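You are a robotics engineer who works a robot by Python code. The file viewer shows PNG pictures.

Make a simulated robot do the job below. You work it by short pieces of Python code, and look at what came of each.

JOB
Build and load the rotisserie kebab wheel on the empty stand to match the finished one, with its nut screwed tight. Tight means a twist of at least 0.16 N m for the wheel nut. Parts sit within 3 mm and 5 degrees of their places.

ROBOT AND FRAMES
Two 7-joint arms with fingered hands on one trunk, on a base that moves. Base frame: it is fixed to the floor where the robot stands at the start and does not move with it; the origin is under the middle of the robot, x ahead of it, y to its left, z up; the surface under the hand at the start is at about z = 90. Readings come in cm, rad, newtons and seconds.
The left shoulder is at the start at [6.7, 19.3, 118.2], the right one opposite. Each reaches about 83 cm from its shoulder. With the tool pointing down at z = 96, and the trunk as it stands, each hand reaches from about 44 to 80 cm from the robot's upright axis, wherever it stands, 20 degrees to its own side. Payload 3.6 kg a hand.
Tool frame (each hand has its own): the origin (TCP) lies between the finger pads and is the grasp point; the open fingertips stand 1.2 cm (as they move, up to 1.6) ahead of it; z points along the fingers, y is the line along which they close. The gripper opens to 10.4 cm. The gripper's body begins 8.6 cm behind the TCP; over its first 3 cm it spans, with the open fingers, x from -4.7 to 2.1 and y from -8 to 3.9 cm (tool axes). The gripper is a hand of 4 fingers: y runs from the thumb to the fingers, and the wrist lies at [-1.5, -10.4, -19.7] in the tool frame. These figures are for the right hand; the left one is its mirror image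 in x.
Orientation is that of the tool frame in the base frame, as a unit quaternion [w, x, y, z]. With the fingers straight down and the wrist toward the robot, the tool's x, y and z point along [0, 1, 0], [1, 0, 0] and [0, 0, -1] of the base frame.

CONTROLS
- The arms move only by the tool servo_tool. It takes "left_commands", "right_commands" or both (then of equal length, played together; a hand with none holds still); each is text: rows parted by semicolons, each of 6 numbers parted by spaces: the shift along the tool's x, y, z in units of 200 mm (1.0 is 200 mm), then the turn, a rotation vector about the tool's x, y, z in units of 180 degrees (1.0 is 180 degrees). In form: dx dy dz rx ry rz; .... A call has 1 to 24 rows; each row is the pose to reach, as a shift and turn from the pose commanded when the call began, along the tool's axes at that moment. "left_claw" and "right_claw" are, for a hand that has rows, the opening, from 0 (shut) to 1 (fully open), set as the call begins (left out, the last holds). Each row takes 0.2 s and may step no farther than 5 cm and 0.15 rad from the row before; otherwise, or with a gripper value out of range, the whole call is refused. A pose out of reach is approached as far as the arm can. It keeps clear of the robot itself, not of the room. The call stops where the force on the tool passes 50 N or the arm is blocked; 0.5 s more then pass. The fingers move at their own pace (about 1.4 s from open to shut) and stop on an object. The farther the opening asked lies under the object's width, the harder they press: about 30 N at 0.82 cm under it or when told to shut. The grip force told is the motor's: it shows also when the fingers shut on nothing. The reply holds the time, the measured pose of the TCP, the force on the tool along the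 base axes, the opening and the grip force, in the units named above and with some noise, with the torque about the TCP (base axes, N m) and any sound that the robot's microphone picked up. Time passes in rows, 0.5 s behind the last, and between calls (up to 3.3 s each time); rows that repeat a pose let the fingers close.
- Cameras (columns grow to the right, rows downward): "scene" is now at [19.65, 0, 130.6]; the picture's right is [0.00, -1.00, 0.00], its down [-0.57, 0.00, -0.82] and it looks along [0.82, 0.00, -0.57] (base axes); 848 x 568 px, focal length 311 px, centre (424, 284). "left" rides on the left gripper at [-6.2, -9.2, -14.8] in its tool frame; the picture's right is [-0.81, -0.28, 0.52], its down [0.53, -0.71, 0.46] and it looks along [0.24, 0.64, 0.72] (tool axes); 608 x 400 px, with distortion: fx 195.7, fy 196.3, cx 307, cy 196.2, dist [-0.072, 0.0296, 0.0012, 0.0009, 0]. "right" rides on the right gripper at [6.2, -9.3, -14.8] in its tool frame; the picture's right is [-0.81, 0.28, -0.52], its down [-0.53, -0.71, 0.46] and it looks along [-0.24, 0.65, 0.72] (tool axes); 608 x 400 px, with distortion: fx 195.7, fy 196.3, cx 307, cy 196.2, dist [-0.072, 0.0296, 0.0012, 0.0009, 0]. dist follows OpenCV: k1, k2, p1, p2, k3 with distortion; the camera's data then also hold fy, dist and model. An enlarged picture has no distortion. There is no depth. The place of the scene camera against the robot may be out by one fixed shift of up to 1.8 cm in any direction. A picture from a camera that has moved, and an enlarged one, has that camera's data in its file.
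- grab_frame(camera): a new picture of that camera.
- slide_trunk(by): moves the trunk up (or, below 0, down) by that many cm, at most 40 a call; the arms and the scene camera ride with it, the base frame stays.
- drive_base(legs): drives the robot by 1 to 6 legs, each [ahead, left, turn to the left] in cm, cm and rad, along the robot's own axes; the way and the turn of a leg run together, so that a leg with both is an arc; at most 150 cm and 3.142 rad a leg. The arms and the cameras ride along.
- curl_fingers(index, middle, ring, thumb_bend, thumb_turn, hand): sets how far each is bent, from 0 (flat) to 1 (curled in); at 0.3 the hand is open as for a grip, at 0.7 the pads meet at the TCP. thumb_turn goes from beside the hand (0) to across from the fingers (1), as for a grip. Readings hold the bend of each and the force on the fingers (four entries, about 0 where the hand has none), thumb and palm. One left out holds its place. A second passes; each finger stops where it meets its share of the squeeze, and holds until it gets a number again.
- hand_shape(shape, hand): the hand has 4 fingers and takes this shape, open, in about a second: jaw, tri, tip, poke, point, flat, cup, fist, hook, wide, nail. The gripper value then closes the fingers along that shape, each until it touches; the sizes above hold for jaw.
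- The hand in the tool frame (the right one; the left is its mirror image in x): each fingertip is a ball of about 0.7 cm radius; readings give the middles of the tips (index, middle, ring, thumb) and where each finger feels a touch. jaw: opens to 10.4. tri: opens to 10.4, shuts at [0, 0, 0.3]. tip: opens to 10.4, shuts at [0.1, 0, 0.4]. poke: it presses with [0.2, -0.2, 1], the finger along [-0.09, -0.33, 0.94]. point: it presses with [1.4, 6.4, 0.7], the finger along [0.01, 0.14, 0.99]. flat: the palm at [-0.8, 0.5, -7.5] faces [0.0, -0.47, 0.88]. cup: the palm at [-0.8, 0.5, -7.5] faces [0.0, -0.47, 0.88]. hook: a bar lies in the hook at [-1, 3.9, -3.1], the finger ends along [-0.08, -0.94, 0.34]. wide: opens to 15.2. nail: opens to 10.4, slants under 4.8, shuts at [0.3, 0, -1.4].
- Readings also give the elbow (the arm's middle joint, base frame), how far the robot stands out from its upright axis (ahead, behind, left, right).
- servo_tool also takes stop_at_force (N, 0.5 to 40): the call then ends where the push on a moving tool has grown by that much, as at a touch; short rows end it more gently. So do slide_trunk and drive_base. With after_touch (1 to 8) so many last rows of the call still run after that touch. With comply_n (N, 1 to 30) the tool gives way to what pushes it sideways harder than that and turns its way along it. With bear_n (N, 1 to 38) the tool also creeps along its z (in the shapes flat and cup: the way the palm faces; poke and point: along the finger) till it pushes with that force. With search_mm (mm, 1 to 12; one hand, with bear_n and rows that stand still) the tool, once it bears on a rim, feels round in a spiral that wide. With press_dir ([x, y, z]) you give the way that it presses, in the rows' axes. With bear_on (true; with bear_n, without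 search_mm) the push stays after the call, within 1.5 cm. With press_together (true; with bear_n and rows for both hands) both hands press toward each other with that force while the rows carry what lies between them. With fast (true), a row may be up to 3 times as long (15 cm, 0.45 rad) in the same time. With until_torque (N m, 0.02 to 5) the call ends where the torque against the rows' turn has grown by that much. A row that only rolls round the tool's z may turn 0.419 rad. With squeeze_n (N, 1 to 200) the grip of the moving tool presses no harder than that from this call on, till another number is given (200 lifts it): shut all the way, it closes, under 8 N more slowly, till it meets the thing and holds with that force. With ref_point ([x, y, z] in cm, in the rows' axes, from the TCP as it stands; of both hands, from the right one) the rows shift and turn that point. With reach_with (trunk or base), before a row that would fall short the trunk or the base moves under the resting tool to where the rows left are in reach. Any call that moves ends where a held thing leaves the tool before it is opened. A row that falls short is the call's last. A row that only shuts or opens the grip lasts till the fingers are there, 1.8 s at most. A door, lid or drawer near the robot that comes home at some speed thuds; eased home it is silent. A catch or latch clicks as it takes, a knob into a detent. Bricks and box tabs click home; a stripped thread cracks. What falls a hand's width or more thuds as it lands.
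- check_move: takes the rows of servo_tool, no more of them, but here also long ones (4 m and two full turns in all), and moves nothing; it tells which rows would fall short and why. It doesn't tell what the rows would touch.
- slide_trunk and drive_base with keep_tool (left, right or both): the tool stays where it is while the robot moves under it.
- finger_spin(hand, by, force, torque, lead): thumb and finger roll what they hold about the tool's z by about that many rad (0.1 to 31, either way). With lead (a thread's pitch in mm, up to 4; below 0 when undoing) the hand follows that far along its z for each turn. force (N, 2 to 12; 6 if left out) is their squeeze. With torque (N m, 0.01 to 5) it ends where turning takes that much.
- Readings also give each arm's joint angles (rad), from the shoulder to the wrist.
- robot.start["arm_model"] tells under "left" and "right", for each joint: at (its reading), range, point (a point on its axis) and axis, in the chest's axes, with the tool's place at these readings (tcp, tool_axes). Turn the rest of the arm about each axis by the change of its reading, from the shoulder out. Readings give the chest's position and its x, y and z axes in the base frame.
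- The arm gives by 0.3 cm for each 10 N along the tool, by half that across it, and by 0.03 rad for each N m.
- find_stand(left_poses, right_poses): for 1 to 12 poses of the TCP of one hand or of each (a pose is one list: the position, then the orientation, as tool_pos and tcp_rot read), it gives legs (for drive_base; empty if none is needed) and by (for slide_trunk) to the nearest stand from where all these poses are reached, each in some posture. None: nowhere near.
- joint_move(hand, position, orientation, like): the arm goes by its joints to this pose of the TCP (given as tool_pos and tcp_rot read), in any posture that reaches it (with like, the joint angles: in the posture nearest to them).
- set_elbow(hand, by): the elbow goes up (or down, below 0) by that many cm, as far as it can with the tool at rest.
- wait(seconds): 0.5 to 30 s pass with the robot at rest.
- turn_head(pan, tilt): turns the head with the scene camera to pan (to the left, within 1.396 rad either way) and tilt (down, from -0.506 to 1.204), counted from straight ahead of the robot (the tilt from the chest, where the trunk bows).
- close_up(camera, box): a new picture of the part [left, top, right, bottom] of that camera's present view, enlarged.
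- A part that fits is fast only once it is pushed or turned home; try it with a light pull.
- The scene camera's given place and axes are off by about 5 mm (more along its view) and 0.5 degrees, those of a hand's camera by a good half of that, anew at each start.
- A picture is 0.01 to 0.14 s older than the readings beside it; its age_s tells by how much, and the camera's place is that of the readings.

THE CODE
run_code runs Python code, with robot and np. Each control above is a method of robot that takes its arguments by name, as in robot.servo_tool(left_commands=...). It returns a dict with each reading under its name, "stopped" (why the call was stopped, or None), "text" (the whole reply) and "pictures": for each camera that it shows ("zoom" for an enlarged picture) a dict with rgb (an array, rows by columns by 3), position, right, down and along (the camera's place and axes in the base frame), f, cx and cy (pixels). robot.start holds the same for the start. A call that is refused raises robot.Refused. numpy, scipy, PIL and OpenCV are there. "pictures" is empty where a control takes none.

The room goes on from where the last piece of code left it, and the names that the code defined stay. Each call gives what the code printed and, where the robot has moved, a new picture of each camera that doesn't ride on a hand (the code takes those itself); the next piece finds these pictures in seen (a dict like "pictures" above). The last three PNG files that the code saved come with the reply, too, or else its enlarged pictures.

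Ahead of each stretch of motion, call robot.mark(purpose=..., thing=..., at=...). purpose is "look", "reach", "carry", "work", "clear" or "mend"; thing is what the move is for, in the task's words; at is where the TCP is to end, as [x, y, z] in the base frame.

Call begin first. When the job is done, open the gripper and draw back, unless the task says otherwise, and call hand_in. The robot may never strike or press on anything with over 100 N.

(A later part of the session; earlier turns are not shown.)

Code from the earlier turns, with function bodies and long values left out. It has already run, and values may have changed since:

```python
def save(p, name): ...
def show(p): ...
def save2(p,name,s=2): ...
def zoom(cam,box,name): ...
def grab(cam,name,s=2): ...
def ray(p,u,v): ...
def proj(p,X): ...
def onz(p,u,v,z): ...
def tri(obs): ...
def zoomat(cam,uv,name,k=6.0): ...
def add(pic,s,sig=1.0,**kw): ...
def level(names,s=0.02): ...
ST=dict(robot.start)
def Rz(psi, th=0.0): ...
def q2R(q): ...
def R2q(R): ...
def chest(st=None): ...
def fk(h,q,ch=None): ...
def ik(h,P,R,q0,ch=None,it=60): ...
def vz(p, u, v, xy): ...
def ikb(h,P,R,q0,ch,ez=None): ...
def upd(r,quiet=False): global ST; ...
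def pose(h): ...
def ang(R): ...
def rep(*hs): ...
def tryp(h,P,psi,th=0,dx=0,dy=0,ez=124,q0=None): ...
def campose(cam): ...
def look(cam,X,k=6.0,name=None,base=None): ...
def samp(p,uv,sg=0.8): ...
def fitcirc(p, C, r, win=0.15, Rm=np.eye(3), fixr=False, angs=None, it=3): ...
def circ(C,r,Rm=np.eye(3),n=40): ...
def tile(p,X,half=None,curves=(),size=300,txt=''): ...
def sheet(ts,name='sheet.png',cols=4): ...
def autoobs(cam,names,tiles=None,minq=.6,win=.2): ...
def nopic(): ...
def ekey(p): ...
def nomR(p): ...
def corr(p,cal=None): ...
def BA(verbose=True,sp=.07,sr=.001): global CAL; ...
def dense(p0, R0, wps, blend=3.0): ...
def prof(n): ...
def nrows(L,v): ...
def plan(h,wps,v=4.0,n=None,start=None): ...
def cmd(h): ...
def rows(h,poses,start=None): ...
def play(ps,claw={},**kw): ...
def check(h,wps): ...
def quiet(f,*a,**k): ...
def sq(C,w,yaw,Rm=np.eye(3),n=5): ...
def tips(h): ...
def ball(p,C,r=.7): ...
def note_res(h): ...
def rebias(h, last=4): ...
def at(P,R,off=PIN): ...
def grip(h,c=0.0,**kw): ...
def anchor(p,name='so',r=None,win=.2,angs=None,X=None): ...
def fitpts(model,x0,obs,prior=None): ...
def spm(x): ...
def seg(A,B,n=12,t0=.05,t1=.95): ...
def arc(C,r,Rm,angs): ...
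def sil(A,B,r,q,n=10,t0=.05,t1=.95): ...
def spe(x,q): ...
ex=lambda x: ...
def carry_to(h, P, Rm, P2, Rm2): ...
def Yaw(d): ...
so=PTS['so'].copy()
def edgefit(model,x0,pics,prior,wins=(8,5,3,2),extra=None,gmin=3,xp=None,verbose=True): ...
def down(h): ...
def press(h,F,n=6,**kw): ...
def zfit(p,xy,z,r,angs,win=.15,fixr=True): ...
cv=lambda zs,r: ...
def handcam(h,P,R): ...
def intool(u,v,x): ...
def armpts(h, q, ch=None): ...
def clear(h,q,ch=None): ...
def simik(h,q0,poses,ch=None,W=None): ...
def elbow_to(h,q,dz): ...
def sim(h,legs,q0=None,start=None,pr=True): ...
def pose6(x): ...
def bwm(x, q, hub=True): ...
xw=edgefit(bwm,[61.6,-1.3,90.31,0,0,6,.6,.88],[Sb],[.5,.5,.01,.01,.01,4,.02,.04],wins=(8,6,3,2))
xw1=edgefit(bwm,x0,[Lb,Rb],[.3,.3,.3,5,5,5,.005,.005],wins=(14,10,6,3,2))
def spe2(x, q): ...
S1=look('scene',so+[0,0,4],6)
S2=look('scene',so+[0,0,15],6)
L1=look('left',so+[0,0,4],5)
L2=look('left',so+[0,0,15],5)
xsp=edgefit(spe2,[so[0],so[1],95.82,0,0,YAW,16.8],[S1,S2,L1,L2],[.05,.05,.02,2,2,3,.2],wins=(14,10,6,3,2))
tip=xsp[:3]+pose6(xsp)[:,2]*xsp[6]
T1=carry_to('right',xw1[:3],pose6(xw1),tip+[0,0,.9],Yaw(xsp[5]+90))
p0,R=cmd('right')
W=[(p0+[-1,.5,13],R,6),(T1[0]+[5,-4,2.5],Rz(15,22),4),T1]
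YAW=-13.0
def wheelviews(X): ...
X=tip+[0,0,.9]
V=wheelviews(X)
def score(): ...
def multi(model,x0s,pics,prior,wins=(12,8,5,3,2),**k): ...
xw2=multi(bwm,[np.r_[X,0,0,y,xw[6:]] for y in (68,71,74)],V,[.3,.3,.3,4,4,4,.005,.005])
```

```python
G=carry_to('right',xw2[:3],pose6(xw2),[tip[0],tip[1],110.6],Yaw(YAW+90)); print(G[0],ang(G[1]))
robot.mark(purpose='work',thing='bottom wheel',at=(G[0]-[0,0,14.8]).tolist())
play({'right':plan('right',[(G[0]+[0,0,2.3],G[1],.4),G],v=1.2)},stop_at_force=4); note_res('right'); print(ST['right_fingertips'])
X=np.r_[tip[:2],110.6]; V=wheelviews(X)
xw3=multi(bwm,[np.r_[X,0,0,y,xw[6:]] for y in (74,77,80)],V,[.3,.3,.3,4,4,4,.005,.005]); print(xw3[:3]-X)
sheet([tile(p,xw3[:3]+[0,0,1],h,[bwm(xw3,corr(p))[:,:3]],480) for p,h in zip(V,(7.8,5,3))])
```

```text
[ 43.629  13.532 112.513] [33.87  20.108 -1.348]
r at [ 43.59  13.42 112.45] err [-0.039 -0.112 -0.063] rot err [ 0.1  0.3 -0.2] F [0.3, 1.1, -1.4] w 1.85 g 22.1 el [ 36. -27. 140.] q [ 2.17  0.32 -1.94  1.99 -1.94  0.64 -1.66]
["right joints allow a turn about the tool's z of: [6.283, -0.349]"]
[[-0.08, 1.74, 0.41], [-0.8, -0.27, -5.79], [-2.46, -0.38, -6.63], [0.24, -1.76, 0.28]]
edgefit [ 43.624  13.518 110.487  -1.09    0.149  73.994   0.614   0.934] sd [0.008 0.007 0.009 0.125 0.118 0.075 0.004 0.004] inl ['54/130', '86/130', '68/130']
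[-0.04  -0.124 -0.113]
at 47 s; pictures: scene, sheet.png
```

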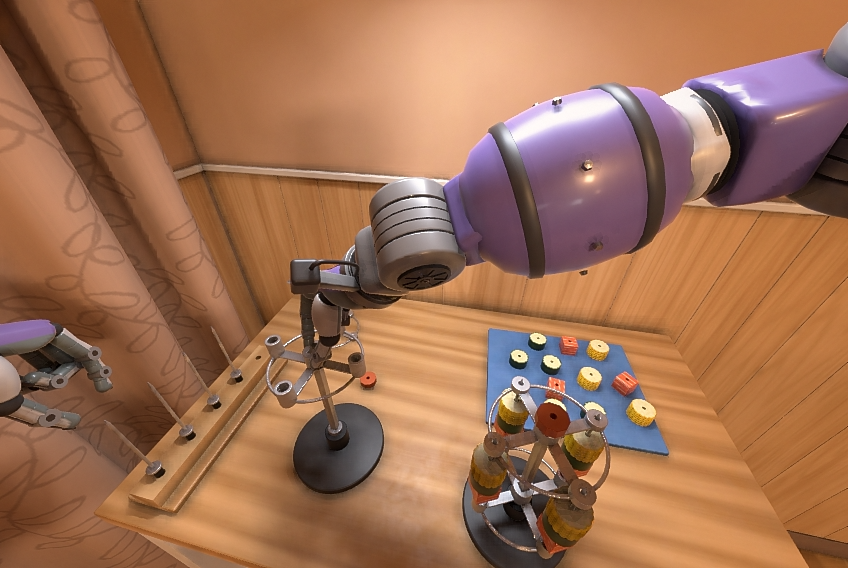

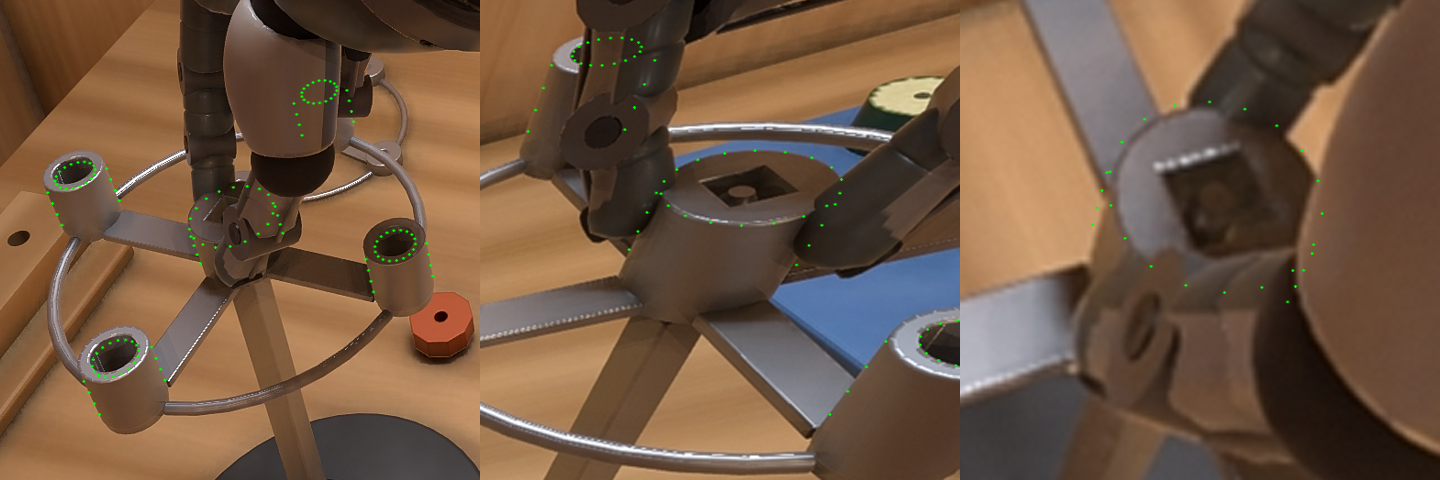

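```python
G=carry_to('right',xw3[:3],pose6(xw3),[tip[0],tip[1],110.35],Yaw(YAW+90.5)); print(G[0],ang(G[1]))
ps=[G]+[(G[0]-[0,0,d],G[1]) for d in [.2,.45,.8,1.3,1.8,2.3,2.8,3.3,3.8,4.3,4.8,5.3]]
play({'right':ps},stop_at_force=5); note_res('right'); print(ST['right_fingertips'],ST['right_moment'],clear('right',ST['right_joint angles']))
z=pose('right')[0][2]-2; X=np.r_[tip[:2],z]
V=[look('scene',X+[0,0,4],4.2),look('left',X+[0,0,4],3.2),look('right',X+[0,0,4],1.8)]
sheet([tile(p,X+[0,0,4],7,[],480) for p in V])
```

```text
[ 43.665  13.617 112.376] [37.351 20.929 -2.069]
STOPPED: stopped in row 5 (right hand): the force on the tool changed by as much as was asked; the commanded pose now lies on the row's line, as far along as the tool got
r at [ 43.61  13.66 111.99] err [-0.055  0.043  4.914] rot err [ 0.2  0.1 -0.1] F [-1.2, -0.6, 1.0] w 1.86 g 21.9 el [ 36. -27. 139.] q [ 2.14  0.34 -1.95  1.98 -1.92  0.59 -1.75]
["right joints allow a turn about the tool's z of: [6.283, -0.175]", "stopped in row 5 (right hand): the force on the tool changed by as much as was asked; the commanded pose now lies on the row's line, as far along as the tool got"]
[[-0.08, 1.74, 0.41], [-0.8, -0.27, -5.79], [-2.46, -0.38, -6.63], [0.05, -1.75, 0.3]] [-0.03, -0.01, 0.03] (np.float64(13.286810709644024), np.float64(36.524173893963656))
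at 48 s; pictures: scene, sheet.png
```

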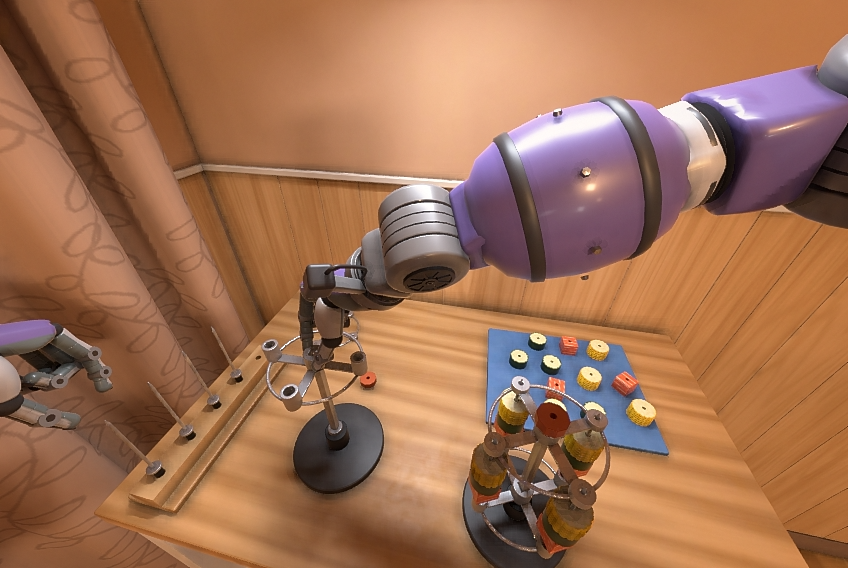

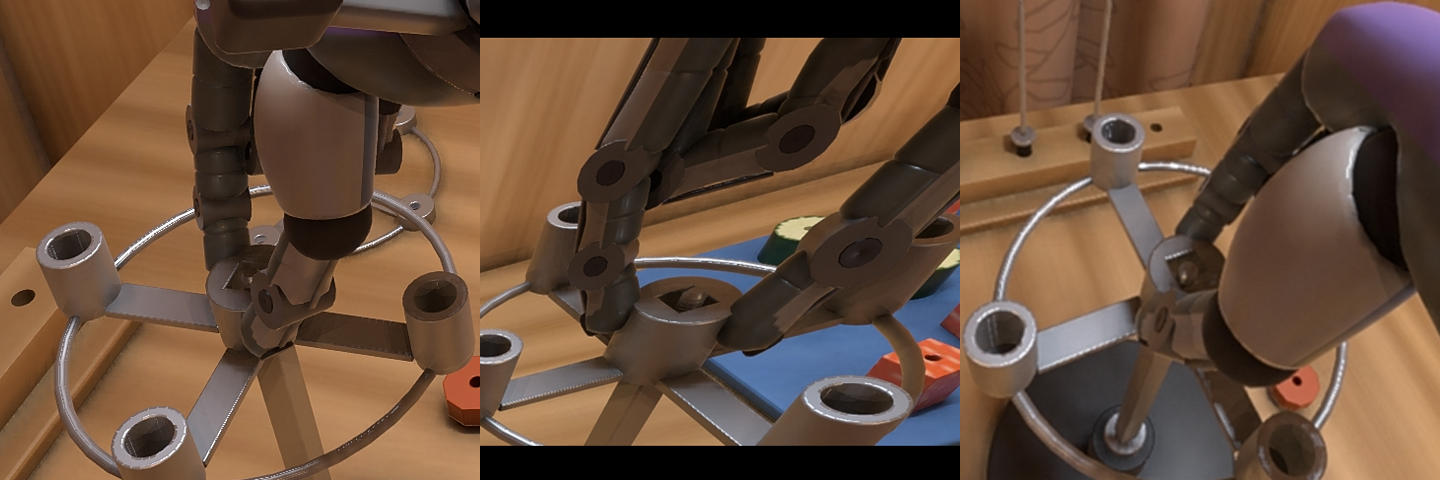

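```python
X=np.r_[tip[:2],110.15]; V=wheelviews(X)
xw4=multi(bwm,[np.r_[X,0,0,y,xw[6:]] for y in (77,80,83,86)],V,[.3,.3,.3,4,4,4,.005,.005]); print(xw4[:3]-X)
S1=look('scene',so+[0,0,6],6); L1=look('left',so+[0,0,6],4)
def spe3(x,q):
    Rm=pose6(x); o=x[:3]; w=.465; cs=[o+Rm@[a*w,b*w,0] for a,b in[(1,1),(-1,1),(-1,-1),(1,-1)]]
    v=o-q['position']; s=np.cross(v,Rm[:,2]); k=np.argsort([np.dot(c-o,s) for c in cs]); z=Rm[:,2]
    return np.vstack([seg(cs[i]+z*1,cs[i]+z*11,30) for i in(k[0],k[-1])])
xq=edgefit(spe3,xsp[:6],[S1,L1],[.03,.03,.01,2,2,1],wins=(6,3,2)); sh=xq[:3]+pose6(xq)[:,2]*14.33; print('shoulder',sh,'hub-shoulder',xw4[:3]-sh)
sheet([tile(p,xw4[:3]+[0,0,1],h,[bwm(xw4,corr(p))[:,:3]],480) for p,h in zip(V,(7.8,5,7))])
```

```text
edgefit [ 43.704  13.648 110.093   0.302  -1.287  80.263   0.616   0.934] sd [0.007 0.008 0.008 0.111 0.107 0.075 0.004 0.004] inl ['48/130', '93/130', '66/130']
[ 0.04   0.006 -0.057]
edgefit [ 43.657  13.643  95.82    0.261  -0.367 -12.906] sd [0.014 0.012 0.01  0.095 0.118 0.974] inl ['58/60', '60/60']
shoulder [ 43.565  13.578 110.149] hub-shoulder [ 0.138  0.07  -0.056]
at 48 s; pictures: sheet.png
```

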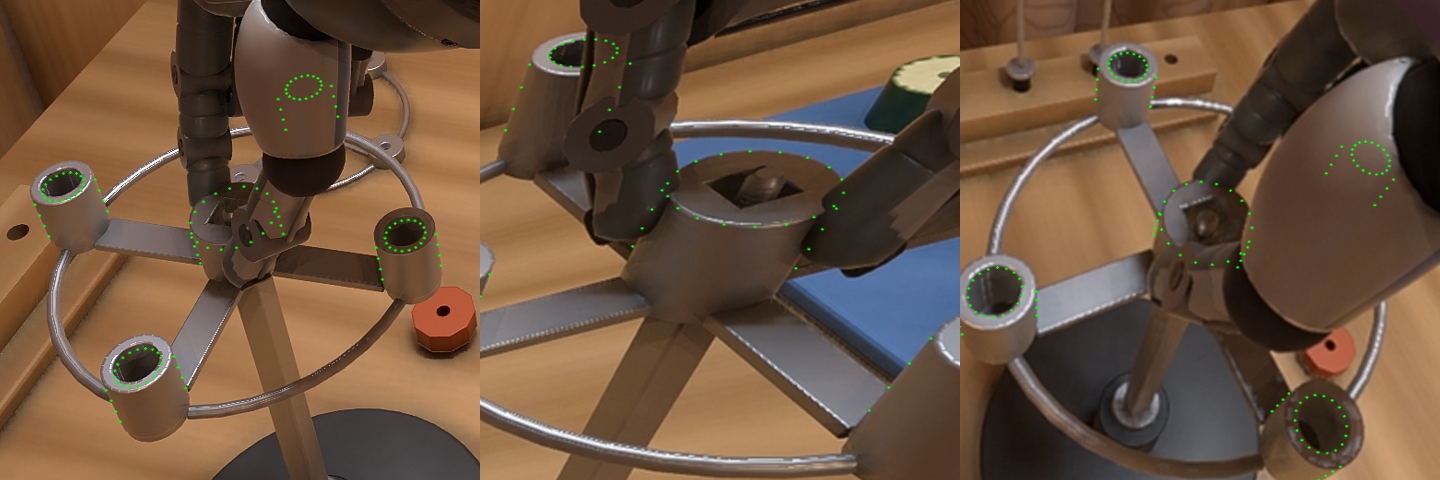

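```python
G=carry_to('right',xw4[:3],pose6(xw4),[sh[0]+.01,sh[1]+.01,110.3],Yaw(YAW+90)); print(G[0],ang(G[1]))
play({'right':[G,G]})
ps=[(G[0]-[0,0,d],G[1]) for d in [.15,.3,.5,.8,1.3,1.8,2.3,2.8,3.3,3.8,4.3,4.8,5.3]]
play({'right':ps},stop_at_force=5); print(ST['right_fingertips'],ST['right_moment'],clear('right',ST['right_joint angles']))
z=pose('right')[0][2]-2; X=np.r_[tip[:2],z]
V=[look('scene',X+[0,0,4],4.2),look('left',X+[0,0,4],3.2),look('right',X+[0,0,4],1.8)]
sheet([tile(p,X+[0,0,4],7,[],480) for p in V])
```

```text
[ 43.525  13.613 112.198] [33.922 21.663 -0.927]
r at [ 43.65  13.49 112.29] err [ 0.125 -0.123  0.092] rot err [-0.1 -0.2 -0.1] F [0.5, -0.3, -1.3] w 1.86 g 22.0 el [ 36. -27. 139.] q [ 2.15  0.33 -1.94  1.98 -1.94  0.63 -1.68]
["right joints allow a turn about the tool's z of: [6.283, -0.349]"]
STOPPED: stopped in row 4 (right hand): the force on the tool changed by as much as was asked; the commanded pose now lies on the row's line, as far along as the tool got
r at [ 43.61  13.66 112.02] err [0.085 0.047 5.122] rot err [-0.1 -0.2 -0.1] F [0.9, 0.0, 0.7] w 1.88 g 22.0 el [ 36. -27. 139.] q [ 2.14  0.33 -1.94  1.98 -1.95  0.63 -1.68]
["right joints allow a turn about the tool's z of: [6.283, -0.349]", "stopped in row 4 (right hand): the force on the tool changed by as much as was asked; the commanded pose now lies on the row's line, as far along as the tool got"]
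[[-0.08, 1.74, 0.41], [-0.8, -0.27, -5.79], [-2.46, -0.38, -6.63], [-0.01, -1.72, 0.35]] [0.0, 0.02, 0.03] (np.float64(13.484407617452842), np.float64(36.74218634533674))
at 50 s; pictures: scene, sheet.png
```

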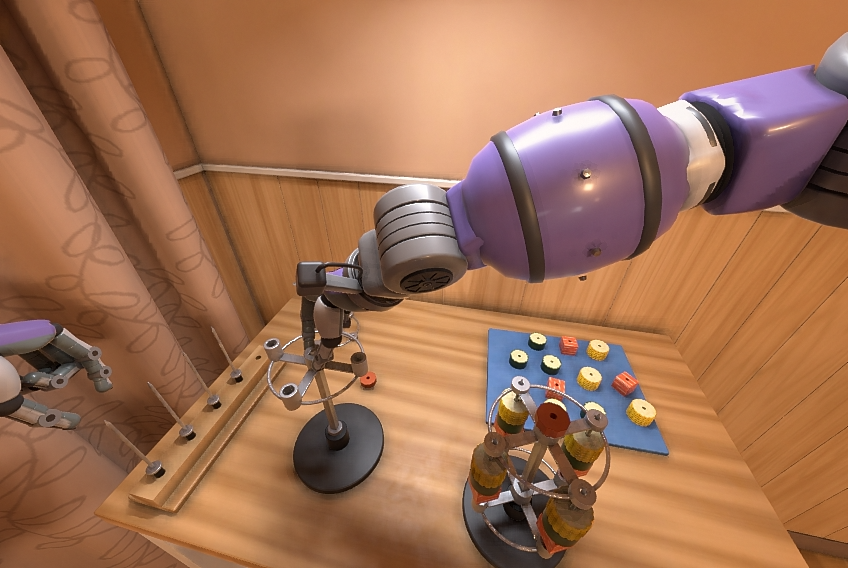

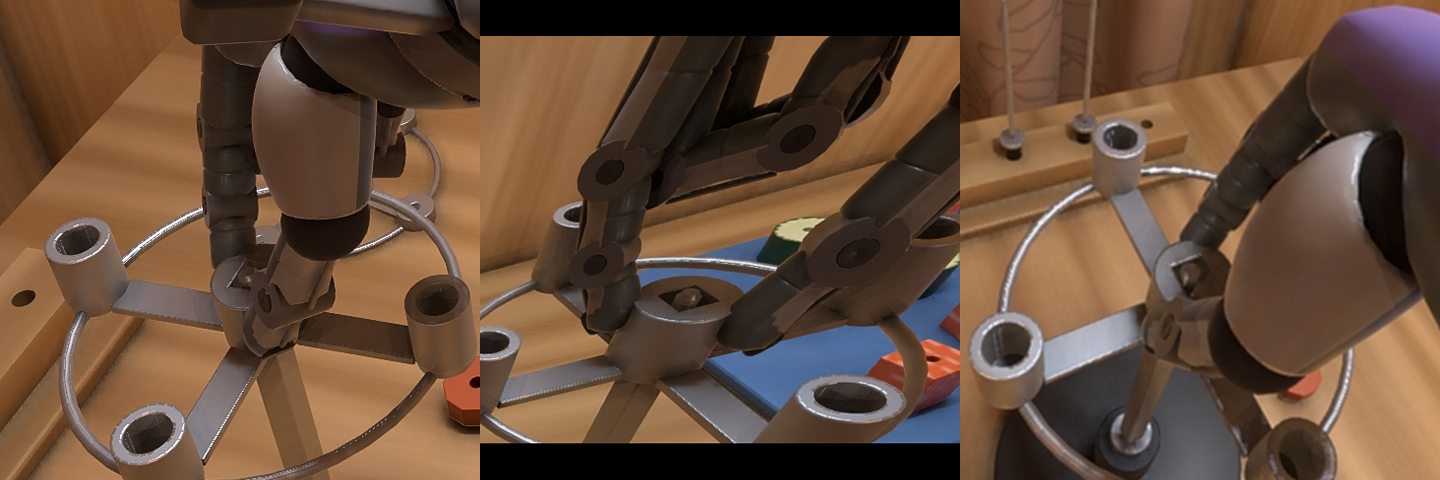

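```python
X=np.r_[tip[:2],110.15]; V=wheelviews(X)
xw4=multi(bwm,[np.r_[X,0,0,y,xw[6:]] for y in (75,78,81)],V,[.3,.3,.3,4,4,4,.005,.005]); print(xw4[:3]-X)
S1=look('scene',so+[0,0,3],6); L1=look('left',so+[0,0,4],6); R1=look('right',so+[0,0,3],6)
Lh=look('left',X+[0,0,1.5],6); Rh=look('right',X+[0,0,2],6); Sh=look('scene',X+[0,0,1],6)
xq=edgefit(spe3,xsp[:6],[S1,L1,Sh,Lh],[.03,.03,.01,2,2,1],wins=(6,3,2)); sh=xq[:3]+pose6(xq)[:,2]*14.33; print('shoulder',sh,'hub-shoulder',xw4[:3]-sh)
top=xw4[:3]+pose6(xw4)[:,2]*2.12; tp=xq[:3]+pose6(xq)[:,2]*16.8
cv=[sq(top,1.08,0,pose6(xw4)),circ(tp,.2,n=12)]; cb=[sq(xq[:3],.95,YAW)]
sheet([tile(Lh,top-[0,0,.6],2,cv,450),tile(Rh,top,1.5,cv,450),tile(Sh,top-[0,0,1],2,cv,450),tile(L1,xq[:3],1.3,cb,450),tile(R1,xq[:3],1.3,cb,450),tile(S1,xq[:3],1.3,cb,450)],cols=3)
```

```text
edgefit [ 43.754  13.528 110.084   0.067  -0.82   78.483   0.616   0.934] sd [0.007 0.008 0.008 0.108 0.11  0.076 0.004 0.004] inl ['49/130', '90/130', '71/130']
[ 0.09  -0.115 -0.066]
edgefit [ 43.681  13.672  95.82   -0.03   -0.167 -12.885] sd [0.012 0.01  0.01  0.084 0.103 0.96 ] inl ['57/60', '53/60', '33/60', '0/60']
shoulder [ 43.639  13.679 110.15 ] hub-shoulder [ 0.115 -0.152 -0.066]
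at 50 s; pictures: sheet.png
```

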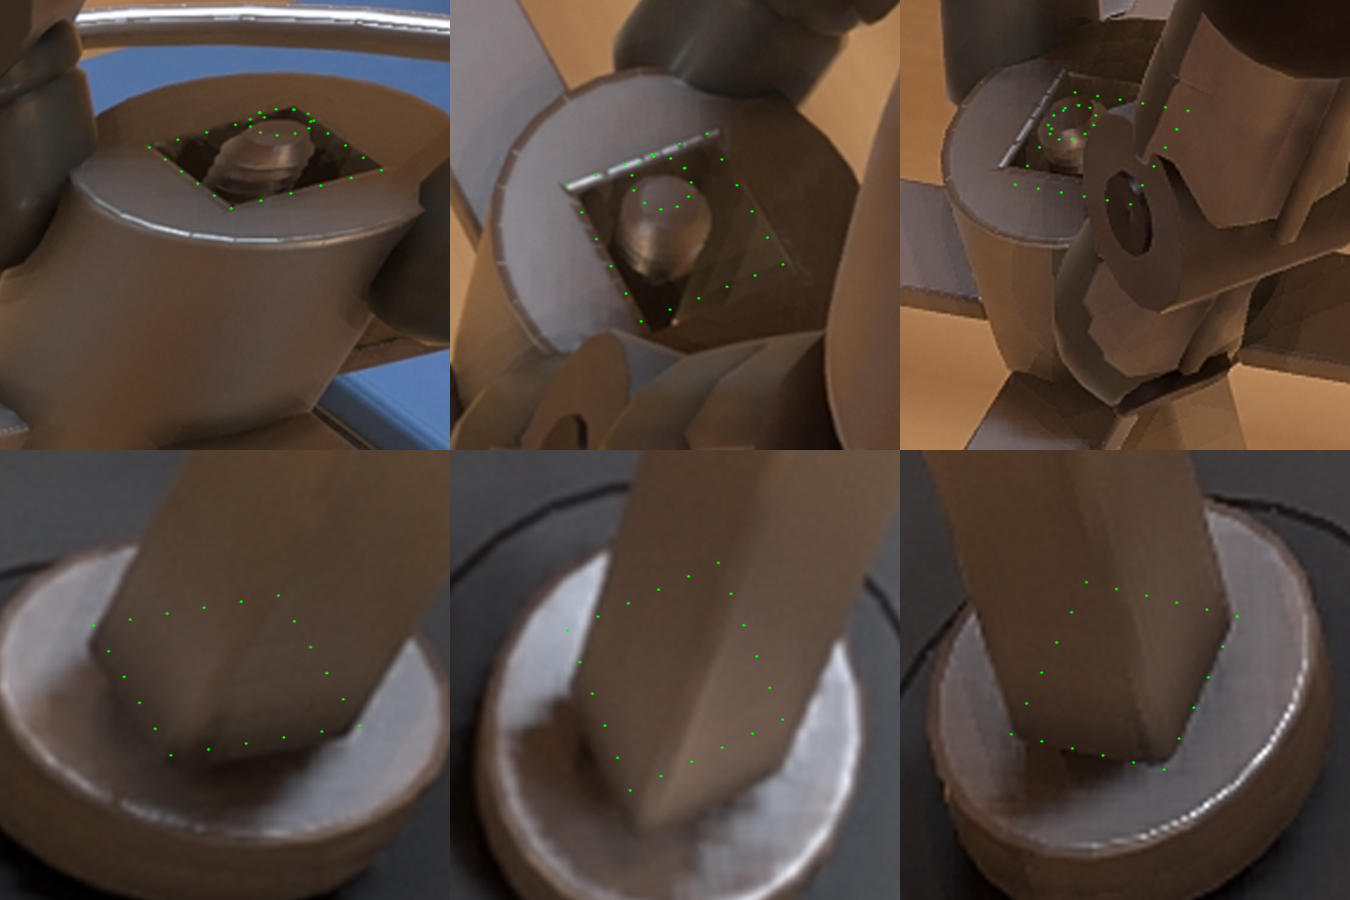

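```python
def shifted(model,n):
    def m(x,q):
        E=model(x[:n],q).copy()
        if q['cam']!='scene': E[:,:3]+=x[n:n+3] if q['cam']=='left' else x[n+3:n+6]
        return E
    return m
def joint(x,q):
    w=x[:8]; s=np.r_[x[8:10],95.82,x[10:12],YAW]; Rm=pose6(w); top=w[:3]+Rm[:,2]*2.12; Rs=pose6(s); tp=s[:3]+Rs[:,2]*16.8
    cs=[top+Rm@[a*x[12],b*x[12],0] for a,b in[(1,1),(-1,1),(-1,-1),(1,-1)]]
    a0=np.degrees(np.arctan2(*(q['position']-s[:3])[1::-1]))-YAW
    return np.vstack([bwm(w,q),spe3(s,q),arc(s[:3],1.07,Rs,a0+np.arange(-100,101,10)),arc(so,1.625,np.eye(3),a0+YAW+np.arange(-110,111,10)),arc(tp,.2,Rs,np.arange(0,360,30)),sil(tp-Rs[:,2]*.6,tp-Rs[:,2]*.2,.29,q,3)]+[seg(cs[i],cs[(i+1)%4],6,.15,.85) for i in range(4)])
JM=shifted(joint,13); pics=V+[S1,L1,R1,Lh,Rh,Sh]
x0=np.r_[43.7,13.66,110.15,xw4[3:8],so[:2],0,0,.55,0,0,0,0,0,0]
xj=edgefit(JM,x0,pics,[.3,.3,.03,3,3,3,.005,.005,.03,.03,1,1,.03]+[.1]*6,wins=(12,8,5,3,2))
s=np.r_[xj[8:10],95.82,xj[10:12],YAW]; sh=s[:3]+pose6(s)[:,2]*14.33; print('shoulder',sh,'hub-shoulder',xj[:3]-sh)
top=xj[:3]+[0,0,2.12]
sheet([tile(p,X_,h,[JM(xj,corr(p))[:,:3]],450) for p,X_,h in[(Lh,top-[0,0,.6],2.2),(Rh,top,1.7),(Sh,top-[0,0,1],2.2)]],cols=3)
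```

```text
edgefit [ 43.811  13.571 110.248   0.124  -0.916  78.509   0.62    0.939  43.721  13.69   -0.115  -0.04    0.546  -0.051  -0.039  -0.149  -0.169  -0.231   0.091] sd [0.007 0.006 0.009 0.074 0.065 0.037 0.002 0.003 0.009 0.006 0.033 0.039 0.005 0.014 0.016 0.016 0.009 0.007 0.019] inl ['185/276', '147/276', '229/276', '118/276', '83/276', '113/276', '59/276', '50/276', '131/276']
shoulder [ 43.711  13.719 110.15 ] hub-shoulder [ 0.099 -0.148  0.098]
at 50 s; pictures: sheet.png
```

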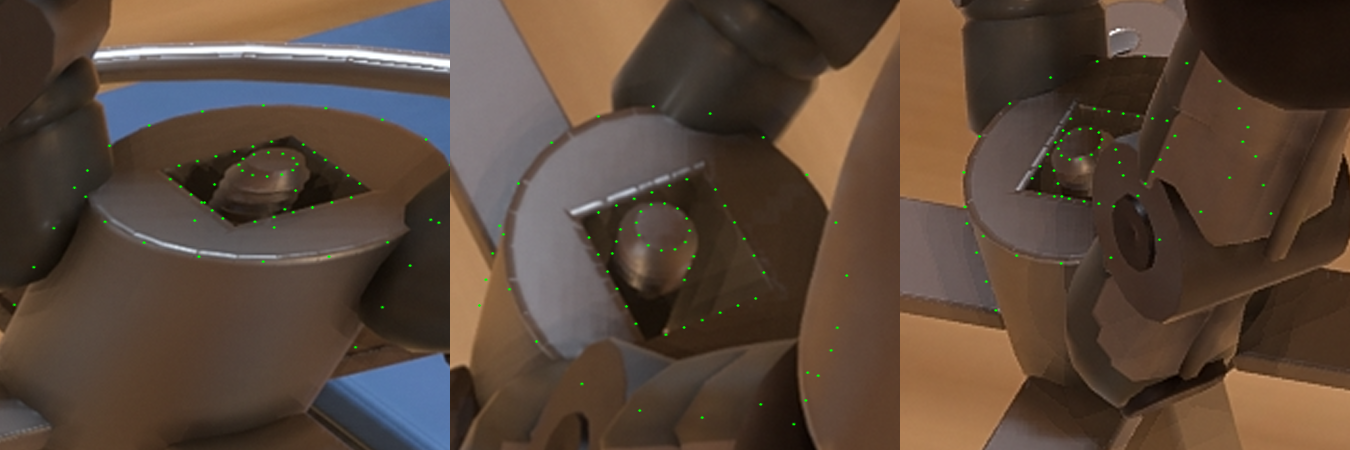

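```python
G=carry_to('right',xj[:3],pose6(xj),[sh[0],sh[1],xj[2]+.18],Yaw(YAW+90))
play({'right':[G,G]})
ps=[(G[0]-[0,0,d],G[1]) for d in [.15,.3,.5,.8,1.3,1.8,2.3,2.8,3.3,3.8,4.3,4.8,5.3]]
play({'right':ps},stop_at_force=5); print(ST['right_fingertips'],ST['right_moment'],clear('right',ST['right_joint angles']))
z=pose('right')[0][2]-2; X=np.r_[tip[:2],z]
V=[look('scene',X+[0,0,4],4.2),look('left',X+[0,0,4],3.2),look('right',X+[0,0,4],1.8)]
sheet([tile(p,X+[0,0,4],7,[],480) for p in V])
```

```text
r at [ 43.59  13.77 112.32] err [ 0.049 -0.046  0.117] rot err [-0.1  0.1  0.2] F [-0.2, 0.1, -1.8] w 1.88 g 21.7 el [ 36. -27. 139.] q [ 2.14  0.32 -1.93  1.98 -1.94  0.65 -1.65]
["right joints allow a turn about the tool's z of: [6.283, -0.349]"]
STOPPED: stopped in row 5 (right hand): the force on the tool changed by as much as was asked; the commanded pose now lies on the row's line, as far along as the tool got
r at [ 43.62  13.63 112.01] err [ 0.079 -0.186  5.107] rot err [-0.1  0.1  0.2] F [-0.2, 0.2, -0.4] w 1.89 g 21.8 el [ 36. -26. 139.] q [ 2.14  0.32 -1.93  1.98 -1.94  0.65 -1.64]
["right joints allow a turn about the tool's z of: [6.283, -0.349]", "stopped in row 5 (right hand): the force on the tool changed by as much as was asked; the commanded pose now lies on the row's line, as far along as the tool got"]
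[[-0.08, 1.74, 0.41], [-0.8, -0.27, -5.79], [-2.46, -0.38, -6.63], [-0.01, -1.72, 0.35]] [0.03, 0.0, -0.02] (np.float64(13.70244877003483), np.float64(36.60591696430339))
at 52 s; pictures: scene, sheet.png
```

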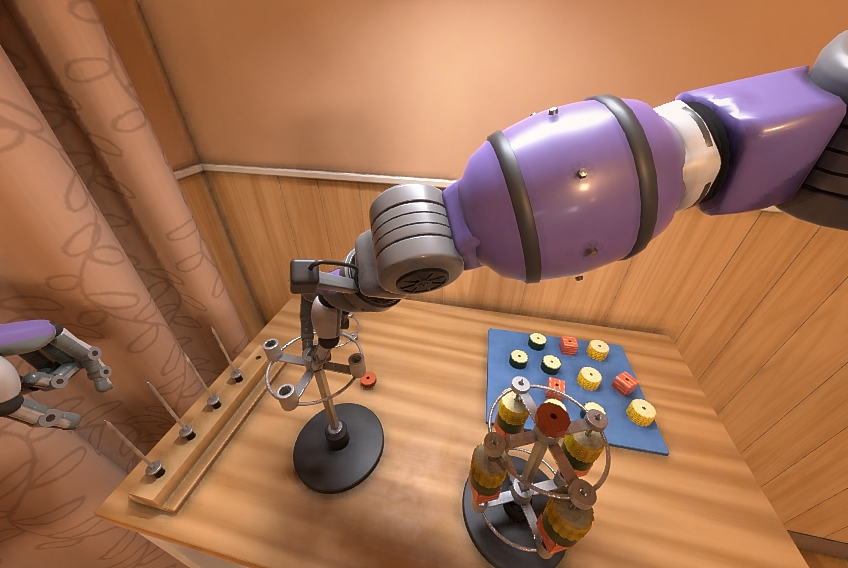

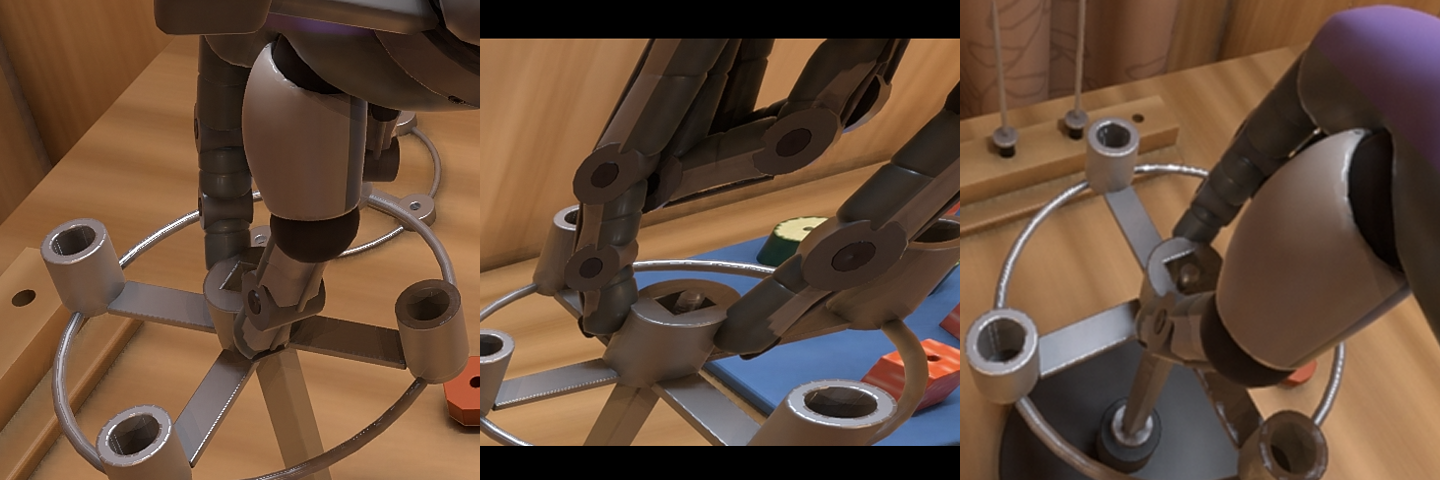

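```python
def measure_bw(z):
    X=np.r_[so[:2],z]; V=wheelviews(X)
    pics=V+[look('scene',so+[0,0,3],6),look('left',so+[0,0,4],6),look('right',so+[0,0,3],6),look('left',X+[0,0,1.5],6),look('right',X+[0,0,2],6),look('scene',X+[0,0,1],6)]
    x0=np.r_[43.7,13.72,z,0,0,77,xj[6:8],xj[8:10],0,0,.546,0,0,0,0,0,0]
    x=edgefit(JM,x0,pics,[.3,.3,.05,3,3,3,.005,.005,.03,.03,1,1,.005]+[.1]*6,wins=(12,8,5,3,2))
    s=np.r_[x[8:10],95.82,x[10:12],YAW]; sh=s[:3]+pose6(s)[:,2]*14.33; print('shoulder',sh,'hub-shoulder',x[:3]-sh)
    top=x[:3]+[0,0,2.12]
    sheet([tile(p,X_,h,[JM(x,corr(p))[:,:3]],450) for p,X_,h in[(pics[6],top-[0,0,.6],2.2),(pics[7],top,1.7),(pics[8],top-[0,0,1],2.2)]],cols=3)
    return x,sh,pics
xj2,sh,pics=measure_bw(110.22)
```

```text
edgefit [ 43.692  13.736 110.242  -0.422  -0.373  77.104   0.622   0.942  43.711  13.67    0.207  -0.156   0.546  -0.046  -0.04   -0.156  -0.112  -0.114  -0.064] sd [0.007 0.006 0.009 0.073 0.059 0.036 0.002 0.003 0.009 0.006 0.033 0.041 0.003 0.015 0.018 0.018 0.009 0.006 0.019] inl ['178/276', '152/276', '226/276', '117/276', '83/276', '118/276', '57/276', '54/276', '129/276']
shoulder [ 43.672  13.619 110.15 ] hub-shoulder [0.02  0.117 0.092]
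at 52 s; pictures: sheet.png
```

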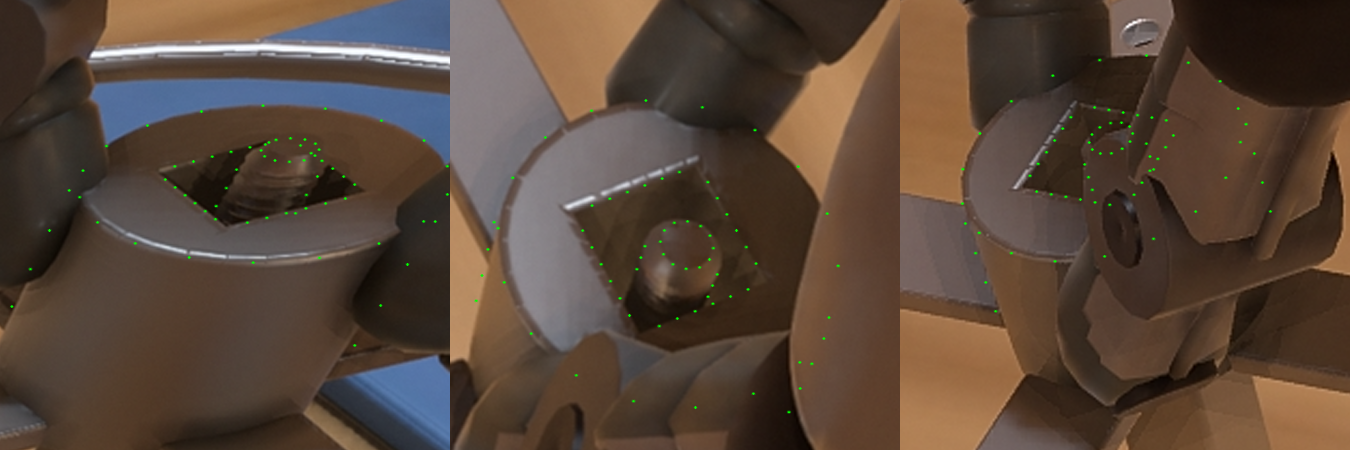

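```python
G=carry_to('right',xj2[:3],pose6(xj2),[43.708,13.672,xj2[2]+.15],Yaw(YAW+90))
play({'right':[G,G]})
xj3,sh,pics=measure_bw(110.42)
```

```text
r at [ 43.57  13.59 112.1 ] err [-0.077  0.037 -0.06 ] rot err [ 0.1  0.2 -0.1] F [0.4, 0.2, -1.7] w 1.89 g 22.1 el [ 36. -27. 139.] q [ 2.14  0.33 -1.93  1.98 -1.93  0.64 -1.66]
["right joints allow a turn about the tool's z of: [6.283, -0.349]"]
edgefit [ 43.71   13.602 110.354   0.495   0.183  77.514   0.621   0.941  43.7    13.684   0.033   0.065   0.545  -0.024  -0.041  -0.173  -0.068   0.027   0.097] sd [0.008 0.006 0.009 0.075 0.065 0.037 0.002 0.003 0.009 0.006 0.035 0.04  0.003 0.016 0.018 0.018 0.009 0.006 0.019] inl ['177/276', '147/276', '231/276', '120/276', '80/276', '118/276', '63/276', '51/276', '122/276']
shoulder [ 43.716  13.676 110.15 ] hub-shoulder [-0.005 -0.074  0.204]
at 53 s; pictures: scene, sheet.png
```

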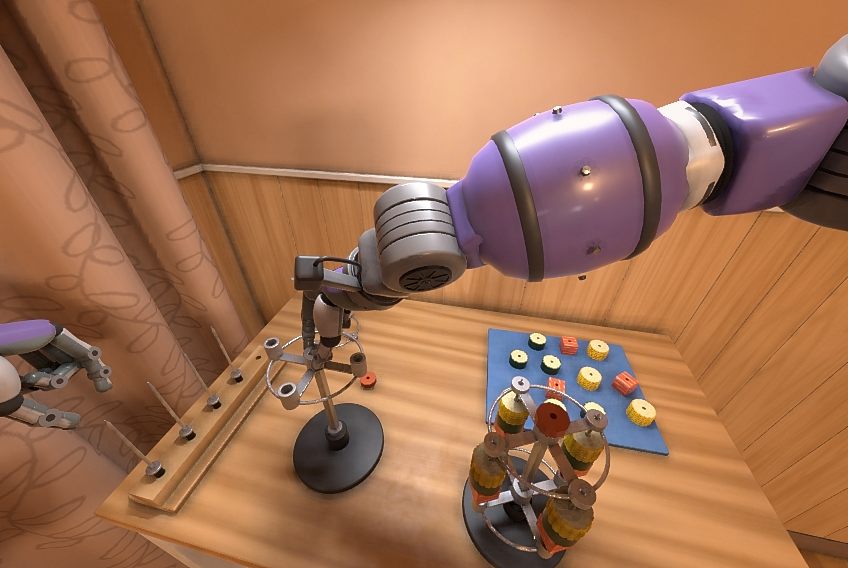

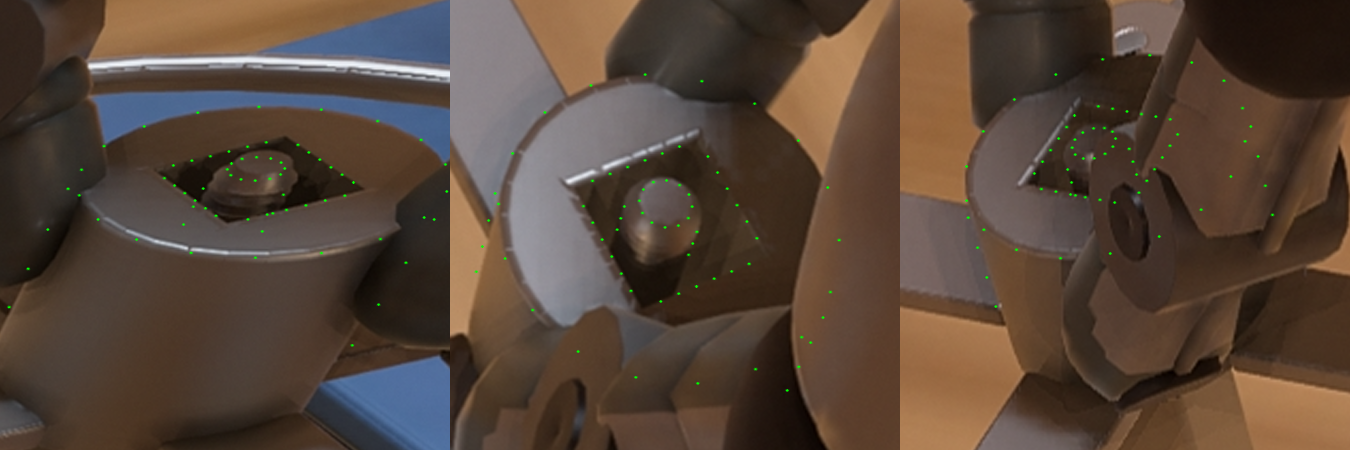

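```python
p0,R=cmd('right'); p1=p0+[.005,.074,0]
ps=[(p1,R)]+[(p1-[0,0,d],R) for d in [.1,.2,.35,.6,1.0,1.5,2.0,2.5,3.0,3.5,4.0,4.5,5.0]]
r=play({'right':ps},stop_at_force=4)
if r['stopped'] and pose('right')[0][2]>111.5:
    r=play({'right':[cmd('right')]*4},bear_n=6,search_mm=2.5,press_dir=down('right'))
print(ST['right_fingertips'],ST['right_moment'],clear('right',ST['right_joint angles']))
z=pose('right')[0][2]-2; X=np.r_[tip[:2],z]
V=[look('scene',X+[0,0,4],4.2),look('left',X+[0,0,4],3.2),look('right',X+[0,0,4],1.8)]
sheet([tile(p,X+[0,0,4],7,[],480) for p in V])
```

```text
r at [ 43.75  13.84 107.2 ] err [0.098 0.213 0.04 ] rot err [ 0.1  0.2 -0.1] F [0.3, -0.5, -1.7] w 1.88 g 22.1 el [ 37. -26. 135.] q [ 2.01  0.32 -1.96  1.96 -2.12  0.64 -1.58]
["right joints allow a turn about the tool's z of: [6.283, -0.349]"]
[[-0.08, 1.74, 0.41], [-0.8, -0.27, -5.79], [-2.46, -0.38, -6.63], [-0.01, -1.72, 0.35]] [0.0, 0.03, -0.05] (np.float64(9.123869960251564), np.float64(36.66389128636806))
at 56 s; pictures: scene, sheet.png
```

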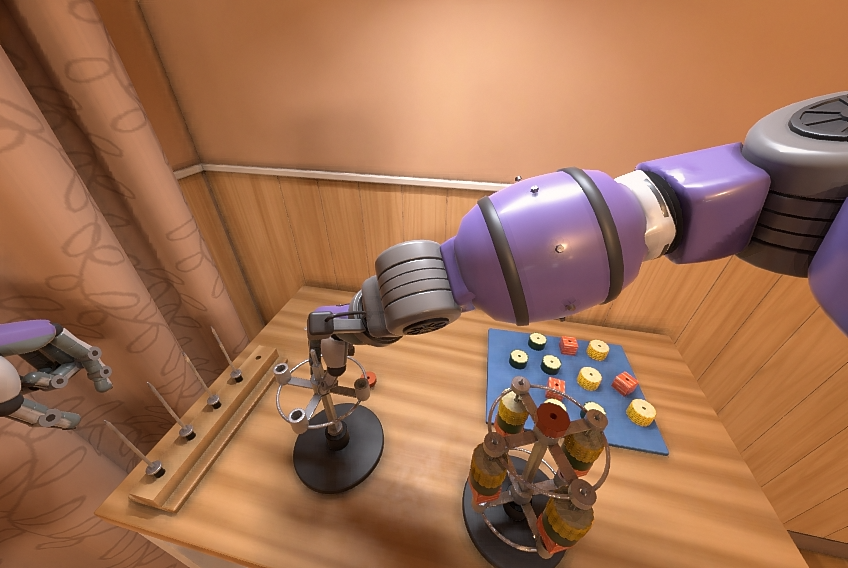

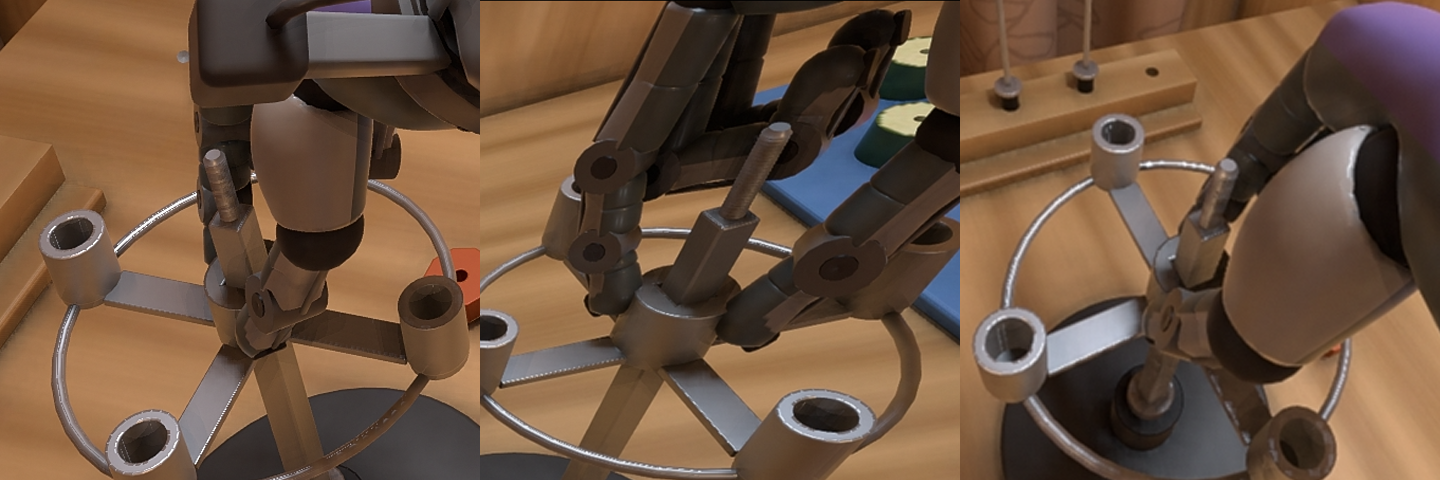

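```python
p0,R=cmd('right'); zb=p0[2]-9.45
q=sim('right',[[([p0[0],p0[1],zb],R)]])
if clear('right',q)[0]<2.2:
    upd(robot.set_elbow(hand='right',by=4)); rep('right'); sim('right',[[([p0[0],p0[1],zb],R)]])
ps=[(p0-[0,0,d],R) for d in np.arange(.5,6.1,.5)]
r=play({'right':ps},stop_at_force=5); print(clear('right',ST['right_joint angles'])); sim('right',[[([p0[0],p0[1],zb],R)]])
z=pose('right')[0][2]-2; X=np.r_[tip[:2],z]
V=[look('scene',X+[0,0,7],4),look('left',X+[0,0,7],3),look('right',X+[0,0,9],1.6)]
sheet([tile(p,X+[0,0,7],8,[],480) for p in V])
```

```text
-> [43.7 13.6 97.7] [32. 22. -0.] model 1.3 curtain 36.7 err 0.001 margin j5 0.44 el [ 38. -26. 127.] q [ 1.76  0.29 -2.    1.87 -2.42  0.62 -1.5 ]
right pos [ 43.74  13.81 107.17] psi,th,rx [32.3 22.6  0.1] F [0.5, -0.1, -1.5] M [0.04, 0.02, 0.02] w 1.88 g 21.8 q [ 2.17  0.24 -2.14  1.96 -2.18  0.48 -1.38] el [36.49, -24.35, 139.51]
t 57.0 chest [5.35, -0.14, 129.73]
 -> [43.7 13.6 97.7] [32. 22. -0.] model 2.3 curtain 36.7 err 0.001 margin j5 0.37 el [ 38. -24. 131.] q [ 1.88  0.23 -2.14  1.87 -2.49  0.54 -1.3 ]
r at [ 43.54  13.74 101.19] err [-0.112  0.113  0.03 ] rot err [0.1 0.1 0.1] F [0.0, -0.4, -1.7] w 1.88 g 22.4 el [ 38. -24. 133.] q [ 1.97  0.24 -2.12  1.92 -2.38  0.53 -1.34]
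["right joints allow a turn about the tool's z of: [6.283, -2.094]"]
(np.float64(4.399350414177052), np.float64(36.742493065778056))
 -> [43.7 13.6 97.7] [32. 22. -0.] model 2.3 curtain 36.7 err 0.000 margin j5 0.38 el [ 38. -24. 130.] q [ 1.87  0.23 -2.13  1.87 -2.48  0.54 -1.32]
at 60 s; pictures: scene, sheet.png
```

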